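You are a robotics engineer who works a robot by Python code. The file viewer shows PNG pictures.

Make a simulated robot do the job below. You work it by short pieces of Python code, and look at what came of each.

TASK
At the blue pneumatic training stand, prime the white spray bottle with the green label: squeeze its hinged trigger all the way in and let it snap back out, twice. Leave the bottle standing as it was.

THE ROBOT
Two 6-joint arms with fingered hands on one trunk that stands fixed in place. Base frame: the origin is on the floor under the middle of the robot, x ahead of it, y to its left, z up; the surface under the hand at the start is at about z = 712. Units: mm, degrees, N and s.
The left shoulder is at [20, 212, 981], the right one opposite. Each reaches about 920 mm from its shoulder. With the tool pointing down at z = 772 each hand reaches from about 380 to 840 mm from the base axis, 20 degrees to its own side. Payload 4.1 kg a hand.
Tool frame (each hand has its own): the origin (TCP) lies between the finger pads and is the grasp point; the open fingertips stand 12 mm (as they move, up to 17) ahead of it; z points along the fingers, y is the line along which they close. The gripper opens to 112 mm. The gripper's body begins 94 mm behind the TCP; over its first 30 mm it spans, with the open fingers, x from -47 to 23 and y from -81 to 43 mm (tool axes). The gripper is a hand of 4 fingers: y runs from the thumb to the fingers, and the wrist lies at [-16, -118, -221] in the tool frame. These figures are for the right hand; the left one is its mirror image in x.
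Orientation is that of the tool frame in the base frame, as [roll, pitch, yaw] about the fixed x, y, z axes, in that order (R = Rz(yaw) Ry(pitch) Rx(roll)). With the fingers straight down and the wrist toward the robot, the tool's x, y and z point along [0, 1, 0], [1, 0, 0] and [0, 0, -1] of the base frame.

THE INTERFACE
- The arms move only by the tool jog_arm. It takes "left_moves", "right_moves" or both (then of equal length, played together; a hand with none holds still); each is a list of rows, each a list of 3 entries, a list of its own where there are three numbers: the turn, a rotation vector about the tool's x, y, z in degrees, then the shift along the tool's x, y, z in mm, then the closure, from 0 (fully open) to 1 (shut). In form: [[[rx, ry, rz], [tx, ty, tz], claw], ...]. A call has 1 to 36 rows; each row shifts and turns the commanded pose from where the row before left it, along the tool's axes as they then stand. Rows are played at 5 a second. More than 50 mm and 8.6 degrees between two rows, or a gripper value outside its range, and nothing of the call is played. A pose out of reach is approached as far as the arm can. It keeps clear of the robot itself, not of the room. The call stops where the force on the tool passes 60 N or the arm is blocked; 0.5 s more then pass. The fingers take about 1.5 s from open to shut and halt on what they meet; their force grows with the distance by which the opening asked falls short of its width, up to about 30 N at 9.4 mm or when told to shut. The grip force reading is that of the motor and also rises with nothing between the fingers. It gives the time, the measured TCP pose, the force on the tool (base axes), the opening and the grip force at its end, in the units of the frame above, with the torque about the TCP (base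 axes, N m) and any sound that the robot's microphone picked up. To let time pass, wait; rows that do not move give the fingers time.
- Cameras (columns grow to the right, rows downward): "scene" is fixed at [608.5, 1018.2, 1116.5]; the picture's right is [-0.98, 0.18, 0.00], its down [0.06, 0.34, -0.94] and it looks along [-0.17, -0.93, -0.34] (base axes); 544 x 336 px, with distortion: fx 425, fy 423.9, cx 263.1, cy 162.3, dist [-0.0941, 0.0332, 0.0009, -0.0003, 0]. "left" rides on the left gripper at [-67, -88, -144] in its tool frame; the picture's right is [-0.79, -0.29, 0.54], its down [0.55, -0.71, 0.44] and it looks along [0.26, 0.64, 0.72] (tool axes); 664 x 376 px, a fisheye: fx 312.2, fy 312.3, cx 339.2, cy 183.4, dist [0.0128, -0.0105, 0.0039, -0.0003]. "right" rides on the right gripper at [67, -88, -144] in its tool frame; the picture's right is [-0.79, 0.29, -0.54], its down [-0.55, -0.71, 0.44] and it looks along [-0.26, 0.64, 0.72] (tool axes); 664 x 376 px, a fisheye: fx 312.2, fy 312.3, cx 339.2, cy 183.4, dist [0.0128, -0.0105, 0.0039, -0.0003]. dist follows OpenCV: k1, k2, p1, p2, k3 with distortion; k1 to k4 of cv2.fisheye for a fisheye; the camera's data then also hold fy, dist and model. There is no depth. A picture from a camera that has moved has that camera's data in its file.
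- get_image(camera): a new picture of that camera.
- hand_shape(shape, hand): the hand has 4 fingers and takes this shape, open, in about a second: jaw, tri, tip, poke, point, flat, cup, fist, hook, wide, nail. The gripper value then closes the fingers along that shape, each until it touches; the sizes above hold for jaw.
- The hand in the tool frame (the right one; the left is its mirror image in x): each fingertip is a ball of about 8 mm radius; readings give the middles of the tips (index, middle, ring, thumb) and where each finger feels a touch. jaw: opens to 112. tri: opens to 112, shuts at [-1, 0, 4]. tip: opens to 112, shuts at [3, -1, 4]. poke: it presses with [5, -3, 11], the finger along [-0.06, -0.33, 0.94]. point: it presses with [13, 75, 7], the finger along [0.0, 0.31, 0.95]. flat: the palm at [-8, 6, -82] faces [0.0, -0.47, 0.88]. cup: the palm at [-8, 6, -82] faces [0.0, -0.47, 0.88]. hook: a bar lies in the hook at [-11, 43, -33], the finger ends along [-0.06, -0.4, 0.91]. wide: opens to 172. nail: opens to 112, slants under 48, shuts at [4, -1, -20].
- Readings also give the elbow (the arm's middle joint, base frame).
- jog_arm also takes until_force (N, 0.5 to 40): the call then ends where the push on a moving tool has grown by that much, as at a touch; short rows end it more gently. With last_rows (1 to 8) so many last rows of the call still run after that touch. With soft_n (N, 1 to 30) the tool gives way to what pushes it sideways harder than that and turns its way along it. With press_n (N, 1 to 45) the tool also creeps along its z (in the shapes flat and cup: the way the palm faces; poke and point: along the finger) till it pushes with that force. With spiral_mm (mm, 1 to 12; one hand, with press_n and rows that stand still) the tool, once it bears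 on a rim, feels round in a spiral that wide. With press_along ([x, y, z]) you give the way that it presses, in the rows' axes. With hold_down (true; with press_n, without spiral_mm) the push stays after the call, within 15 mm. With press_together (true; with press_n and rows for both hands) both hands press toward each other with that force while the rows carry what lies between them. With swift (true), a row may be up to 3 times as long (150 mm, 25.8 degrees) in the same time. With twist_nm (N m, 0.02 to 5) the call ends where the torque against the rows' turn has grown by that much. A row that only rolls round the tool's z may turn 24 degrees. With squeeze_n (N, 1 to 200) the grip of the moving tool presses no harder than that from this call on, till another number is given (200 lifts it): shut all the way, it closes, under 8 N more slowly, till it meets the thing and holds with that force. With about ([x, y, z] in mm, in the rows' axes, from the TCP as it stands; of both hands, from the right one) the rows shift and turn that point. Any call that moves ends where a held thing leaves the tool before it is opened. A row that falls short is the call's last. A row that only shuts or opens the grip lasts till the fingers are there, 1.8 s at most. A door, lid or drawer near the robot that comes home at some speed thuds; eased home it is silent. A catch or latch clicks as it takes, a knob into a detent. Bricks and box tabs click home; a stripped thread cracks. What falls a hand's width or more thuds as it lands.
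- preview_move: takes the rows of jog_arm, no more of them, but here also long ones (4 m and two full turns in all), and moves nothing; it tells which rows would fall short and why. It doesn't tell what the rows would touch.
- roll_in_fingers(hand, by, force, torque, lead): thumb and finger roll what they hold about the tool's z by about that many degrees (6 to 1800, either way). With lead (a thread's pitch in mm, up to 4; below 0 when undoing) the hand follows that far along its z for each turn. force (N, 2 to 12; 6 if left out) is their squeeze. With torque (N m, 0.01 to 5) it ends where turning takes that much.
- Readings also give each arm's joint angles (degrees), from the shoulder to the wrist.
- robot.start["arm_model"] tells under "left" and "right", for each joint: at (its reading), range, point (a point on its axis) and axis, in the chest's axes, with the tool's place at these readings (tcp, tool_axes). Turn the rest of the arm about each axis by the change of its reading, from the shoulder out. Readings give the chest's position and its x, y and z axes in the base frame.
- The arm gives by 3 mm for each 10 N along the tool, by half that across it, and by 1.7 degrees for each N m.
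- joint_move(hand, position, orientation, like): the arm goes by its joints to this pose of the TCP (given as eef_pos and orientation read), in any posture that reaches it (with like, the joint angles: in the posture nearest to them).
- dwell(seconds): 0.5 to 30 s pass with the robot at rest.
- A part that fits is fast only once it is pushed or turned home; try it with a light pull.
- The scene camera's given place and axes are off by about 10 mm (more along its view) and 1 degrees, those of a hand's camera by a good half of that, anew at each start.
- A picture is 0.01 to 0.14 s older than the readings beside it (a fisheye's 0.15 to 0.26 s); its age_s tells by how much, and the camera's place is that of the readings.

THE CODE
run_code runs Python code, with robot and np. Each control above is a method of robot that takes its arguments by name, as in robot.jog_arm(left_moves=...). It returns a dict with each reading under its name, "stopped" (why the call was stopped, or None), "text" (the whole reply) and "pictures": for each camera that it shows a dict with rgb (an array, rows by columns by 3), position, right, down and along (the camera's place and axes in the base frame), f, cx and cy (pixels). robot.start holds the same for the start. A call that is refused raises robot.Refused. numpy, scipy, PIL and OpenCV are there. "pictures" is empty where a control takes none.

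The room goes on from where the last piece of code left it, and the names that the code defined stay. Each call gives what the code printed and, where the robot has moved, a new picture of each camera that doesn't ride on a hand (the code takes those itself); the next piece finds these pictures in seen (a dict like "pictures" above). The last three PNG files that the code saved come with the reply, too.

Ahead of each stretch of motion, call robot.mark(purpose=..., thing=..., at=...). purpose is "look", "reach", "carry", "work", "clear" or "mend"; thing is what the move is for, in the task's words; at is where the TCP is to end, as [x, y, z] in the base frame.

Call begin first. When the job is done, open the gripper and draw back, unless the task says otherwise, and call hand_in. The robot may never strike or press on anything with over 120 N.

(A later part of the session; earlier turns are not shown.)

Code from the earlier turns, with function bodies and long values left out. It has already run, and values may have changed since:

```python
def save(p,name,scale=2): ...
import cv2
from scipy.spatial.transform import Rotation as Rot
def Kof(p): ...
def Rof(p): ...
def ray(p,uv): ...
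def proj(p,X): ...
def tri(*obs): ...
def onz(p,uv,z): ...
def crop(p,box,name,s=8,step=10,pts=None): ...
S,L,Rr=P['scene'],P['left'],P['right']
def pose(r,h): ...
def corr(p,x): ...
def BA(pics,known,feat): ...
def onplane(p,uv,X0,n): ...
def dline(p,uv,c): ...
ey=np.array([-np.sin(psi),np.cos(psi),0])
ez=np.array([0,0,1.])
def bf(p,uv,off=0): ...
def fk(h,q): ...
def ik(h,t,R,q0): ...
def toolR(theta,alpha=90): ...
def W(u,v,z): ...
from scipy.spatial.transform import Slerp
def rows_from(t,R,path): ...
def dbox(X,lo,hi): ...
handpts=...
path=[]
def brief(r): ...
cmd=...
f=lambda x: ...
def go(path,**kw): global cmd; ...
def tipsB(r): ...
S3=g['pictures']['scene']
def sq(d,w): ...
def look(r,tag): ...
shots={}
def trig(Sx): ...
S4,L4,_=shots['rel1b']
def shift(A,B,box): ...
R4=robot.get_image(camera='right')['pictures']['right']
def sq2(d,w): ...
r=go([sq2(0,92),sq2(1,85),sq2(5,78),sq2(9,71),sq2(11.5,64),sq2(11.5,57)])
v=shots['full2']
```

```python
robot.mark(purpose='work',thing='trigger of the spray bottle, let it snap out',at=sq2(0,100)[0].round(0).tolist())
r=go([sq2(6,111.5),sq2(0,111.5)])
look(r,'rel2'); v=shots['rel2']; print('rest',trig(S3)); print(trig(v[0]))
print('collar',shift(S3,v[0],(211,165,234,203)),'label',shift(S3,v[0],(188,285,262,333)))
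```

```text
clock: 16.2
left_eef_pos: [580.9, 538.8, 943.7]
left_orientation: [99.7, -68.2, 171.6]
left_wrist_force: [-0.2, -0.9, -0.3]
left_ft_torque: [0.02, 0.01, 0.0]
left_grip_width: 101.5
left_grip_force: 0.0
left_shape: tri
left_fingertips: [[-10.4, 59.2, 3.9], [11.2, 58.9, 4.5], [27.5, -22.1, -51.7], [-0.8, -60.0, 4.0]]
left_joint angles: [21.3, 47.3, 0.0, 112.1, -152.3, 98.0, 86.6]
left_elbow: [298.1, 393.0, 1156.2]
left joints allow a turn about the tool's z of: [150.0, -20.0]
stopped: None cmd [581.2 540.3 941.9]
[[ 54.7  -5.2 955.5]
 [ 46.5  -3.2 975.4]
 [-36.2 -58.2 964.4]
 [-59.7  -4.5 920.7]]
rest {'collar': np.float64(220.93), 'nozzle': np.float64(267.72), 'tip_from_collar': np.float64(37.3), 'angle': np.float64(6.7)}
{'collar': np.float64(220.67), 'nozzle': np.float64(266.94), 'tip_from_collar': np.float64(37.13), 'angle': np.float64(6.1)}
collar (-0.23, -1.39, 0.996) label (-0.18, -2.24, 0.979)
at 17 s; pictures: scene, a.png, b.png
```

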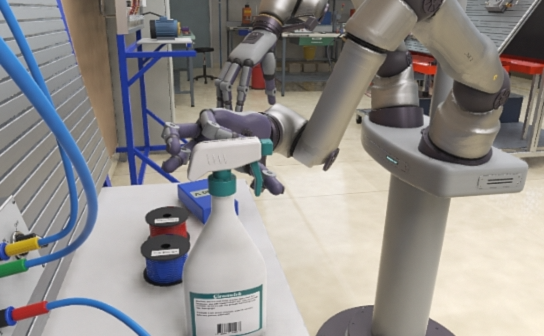

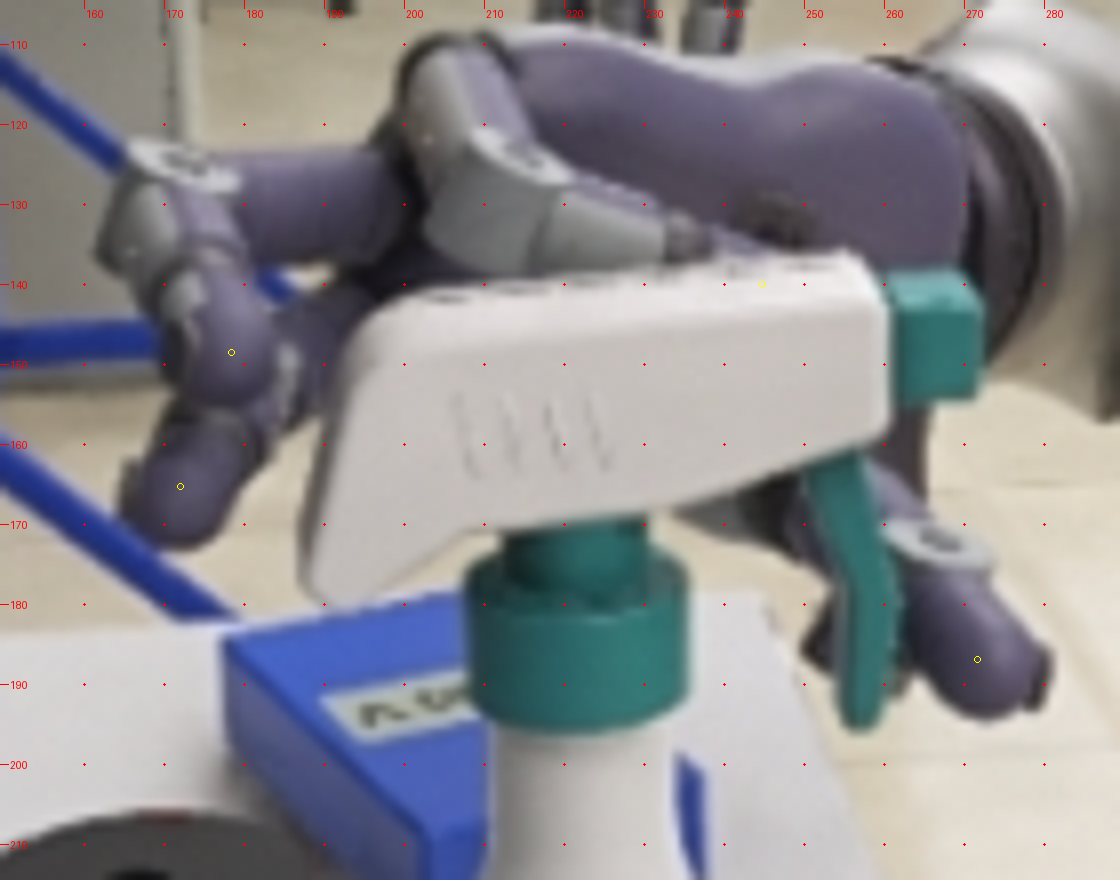

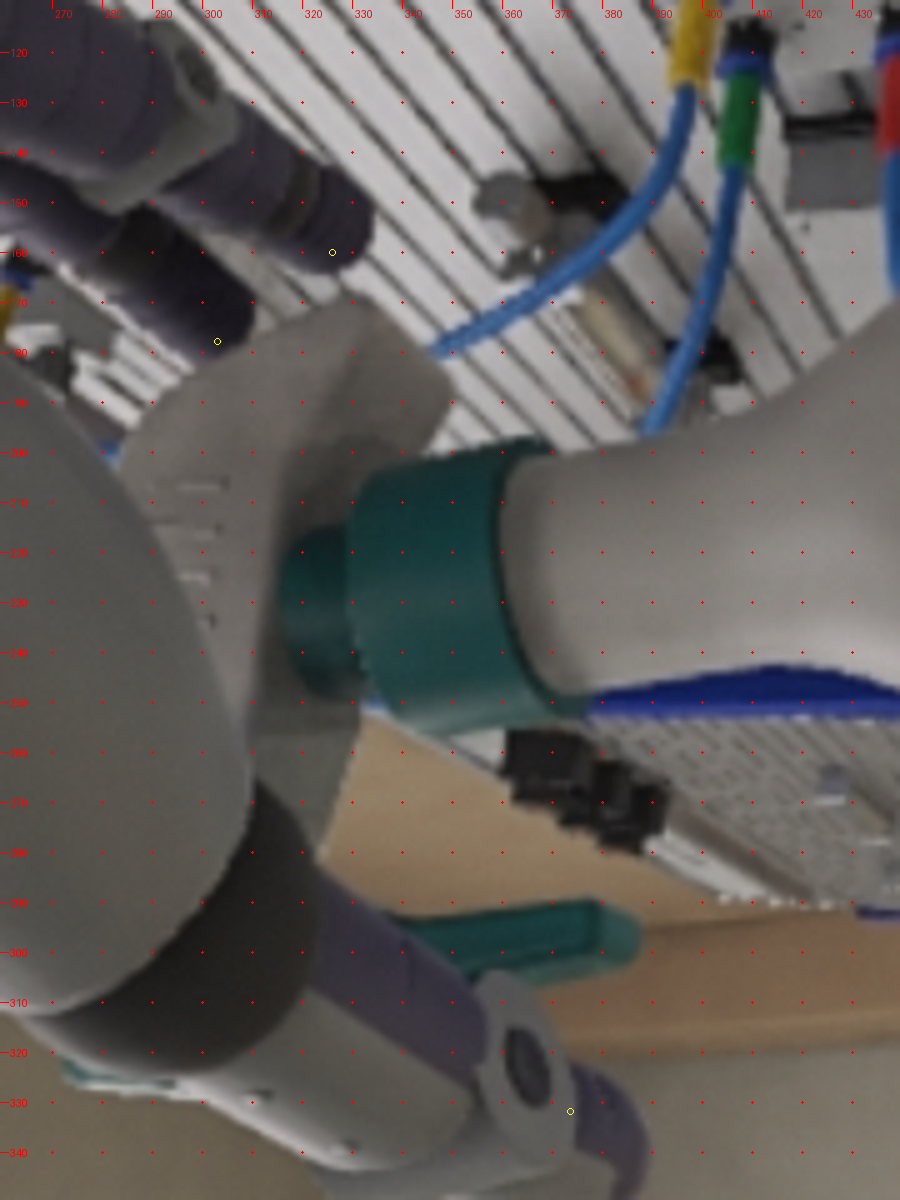

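```python
t_,R_=cmd
back=[(t_-R_[:,2]*d,R_,0) for d in (8,24,42)]
for i,dz in zip([14,12,10,8,6,5,4],[0,3,8,14,18,20,20]):
    t,R,_=path[i]; back.append((t+np.array([0,-3,dz]),R,0))
# even out the turn so that no row is too long, and ease out at the end
ks=np.arange(len(back)); Tn=np.array([b[0] for b in back]); sl2=Slerp(ks,Rot.from_matrix([b[1] for b in back]))
ss=[0,1,2,3,3.8,4.6,5.3,6,6.6,7.3,8.1,8.7,9]
back=[(np.array([np.interp(s_,ks,Tn[:,j]) for j in range(3)]),sl2(s_).as_matrix(),0) for s_ in ss]
rows=rows_from(t_,R_,back); cl=[]
for (t,R,_),row in zip(back,rows):
    cl.append(dbox(t+handpts@R.T,[-57,-21,890],[39,12,982])-9); print(t.round(0),round(cl[-1]),round(np.linalg.norm(row[0]),1),round(np.linalg.norm(row[1])))
pv=robot.preview_move(left_moves=rows)['text']; print(pv)
if 'every row is in reach' in pv and min(cl)>5 and min(cl[3:])>15 and max(np.linalg.norm(x[0]) for x in rows)<8.6:
    robot.mark(purpose='clear',thing='white spray bottle',at=back[-1][0].round(0).tolist())
    r=go(back)
    Sf=robot.get_image(camera='scene')['pictures']['scene']; save(Sf,'scene.png',2)
    print(trig(Sf),'collar',shift(S3,Sf,(211,165,234,203)),'label',shift(S3,Sf,(188,285,262,333)),'spools',shift(S,Sf,(140,205,180,280)))
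    save(robot.get_image(camera='left')['pictures']['left'],'left.png',2)
    save(robot.get_image(camera='right')['pictures']['right'],'right.png',2)
```

```text
[581. 532. 942.] -2 0.0 8
[581. 516. 943.] 2 0.0 16
[582. 498. 945.] 17 0.0 18
[575. 485. 949.] 26 2.0 16
[555. 479. 961.] 29 4.9 24
[527. 476. 975.] 31 6.6 32
[497. 476. 989.] 31 7.1 33
[ 463.  480. 1002.] 34 8.1 37
[ 431.  487. 1011.] 49 8.3 34
[ 402.  495. 1019.] 73 7.7 31
[ 382.  502. 1024.] 92 5.9 22
[ 368.  509. 1025.] 105 4.5 15
[ 362.  512. 1026.] 111 2.2 8
every row is in reach
left fingertips at the last pose, as now bent (base frame): [[419.0, 538.0, 1033.0], [407.0, 555.0, 1043.0], [331.0, 494.0, 1072.0], [309.0, 477.0, 1008.0]]
at 17 s; pictures: scene
```

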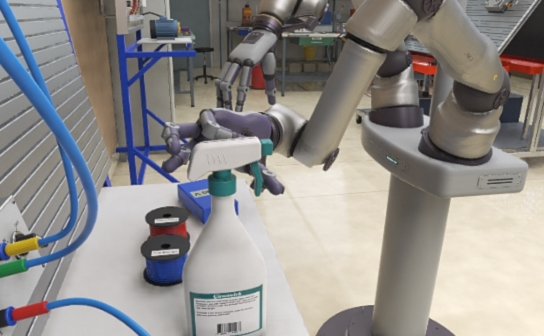

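```python
robot.mark(purpose='clear',thing='white spray bottle',at=back[-1][0].round(0).tolist())
r=go(back)
Sf=robot.get_image(camera='scene')['pictures']['scene']; save(Sf,'scene.png',2)
print(trig(Sf),'collar',shift(S3,Sf,(211,165,234,203)),'label',shift(S3,Sf,(188,285,262,333)),'spools',shift(S,Sf,(140,205,180,280)))
save(robot.get_image(camera='left')['pictures']['left'],'left.png',2)
save(robot.get_image(camera='right')['pictures']['right'],'right.png',2)
```

```text
clock: 20.3
left_eef_pos: [362.4, 510.6, 1027.0]
left_orientation: [164.0, -26.4, 130.6]
left_wrist_force: [1.3, 0.6, -0.7]
left_ft_torque: [0.01, -0.01, -0.01]
left_grip_width: 111.7
left_grip_force: 0.1
left_shape: tri
left_fingertips: [[-12.6, 62.8, 4.6], [10.9, 64.3, 4.1], [26.3, -22.3, -45.1], [-0.1, -64.1, 2.0]]
left_joint angles: [17.2, -7.3, 0.0, 141.1, -111.6, 48.7, 93.7]
left_elbow: [9.6, 336.4, 1332.9]
left joints allow a turn about the tool's z of: [30.0, -100.0]
stopped: None cmd [ 361.6  511.6 1026.3]
{'collar': np.float64(220.59), 'nozzle': np.float64(266.67), 'tip_from_collar': np.float64(37.1), 'angle': np.float64(5.9)} collar (-0.27, -1.36, 0.994) label (-0.18, -2.23, 0.979) spools (0.0, -0.0, 1.0)
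at 20 s; pictures: scene, scene.png, left.png, right.png
```

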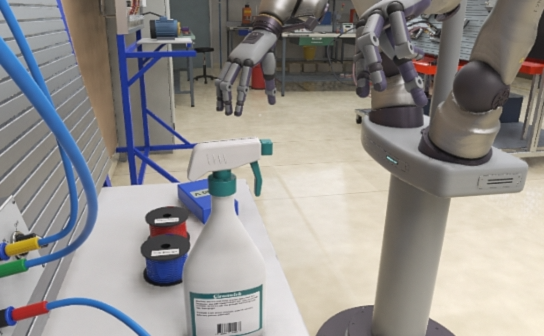

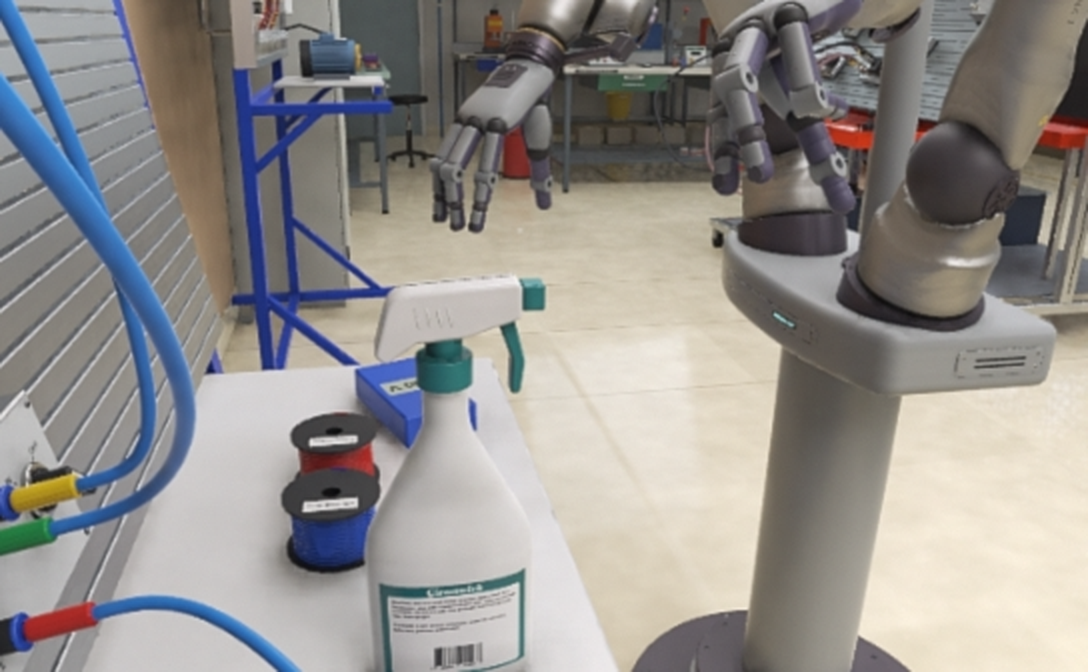

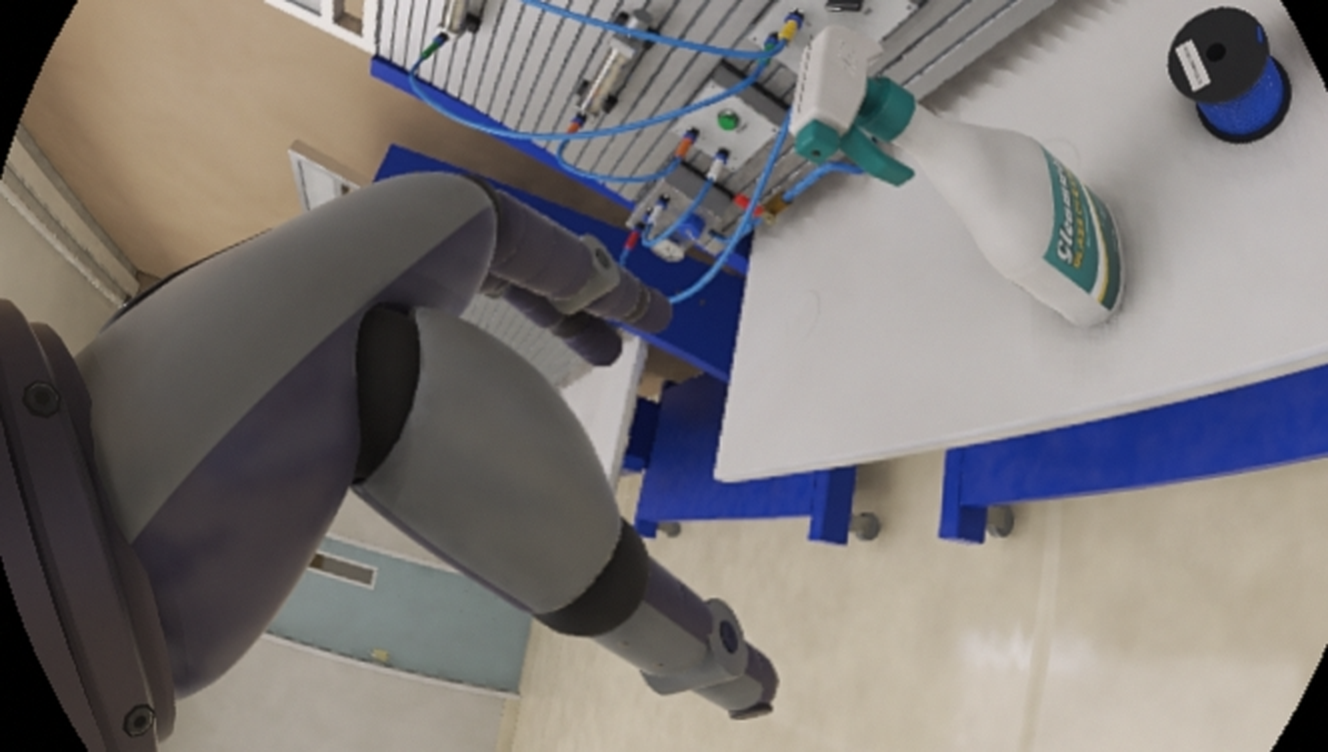

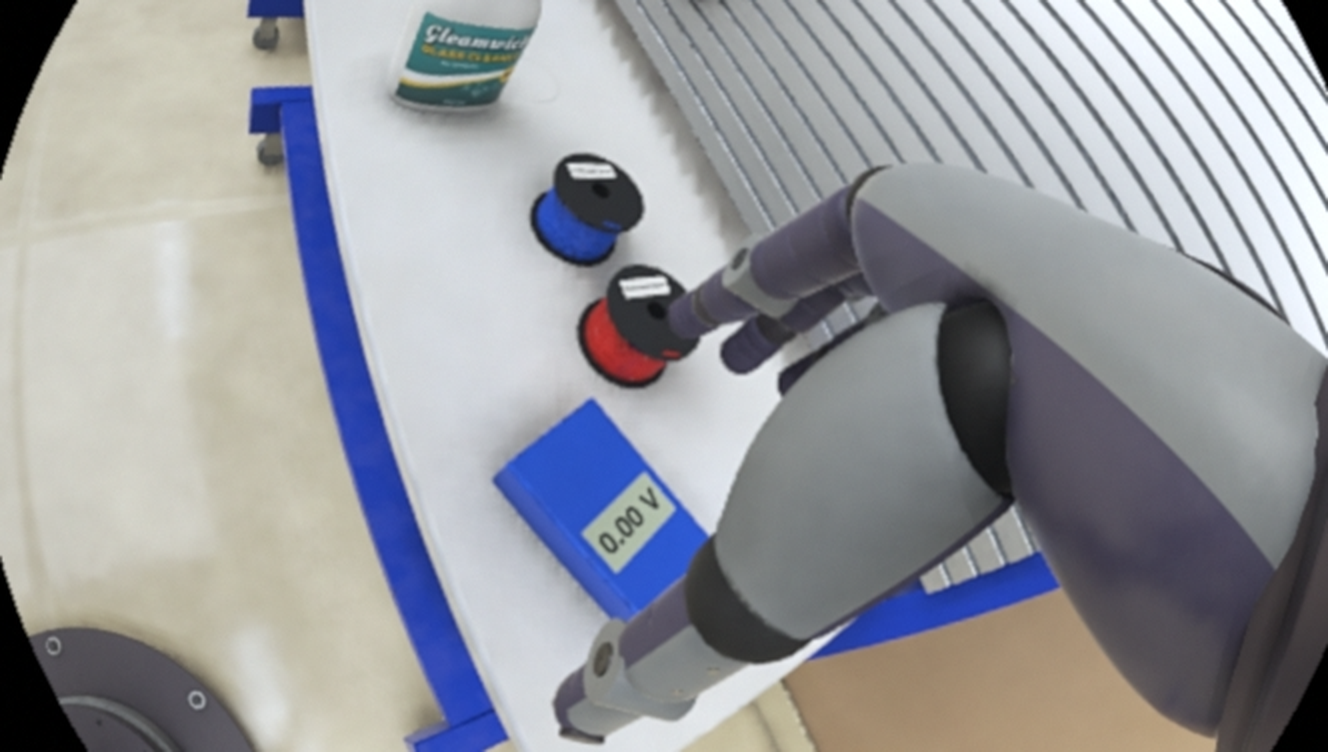

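Request:
hand_in()

```text
Handed in.
```

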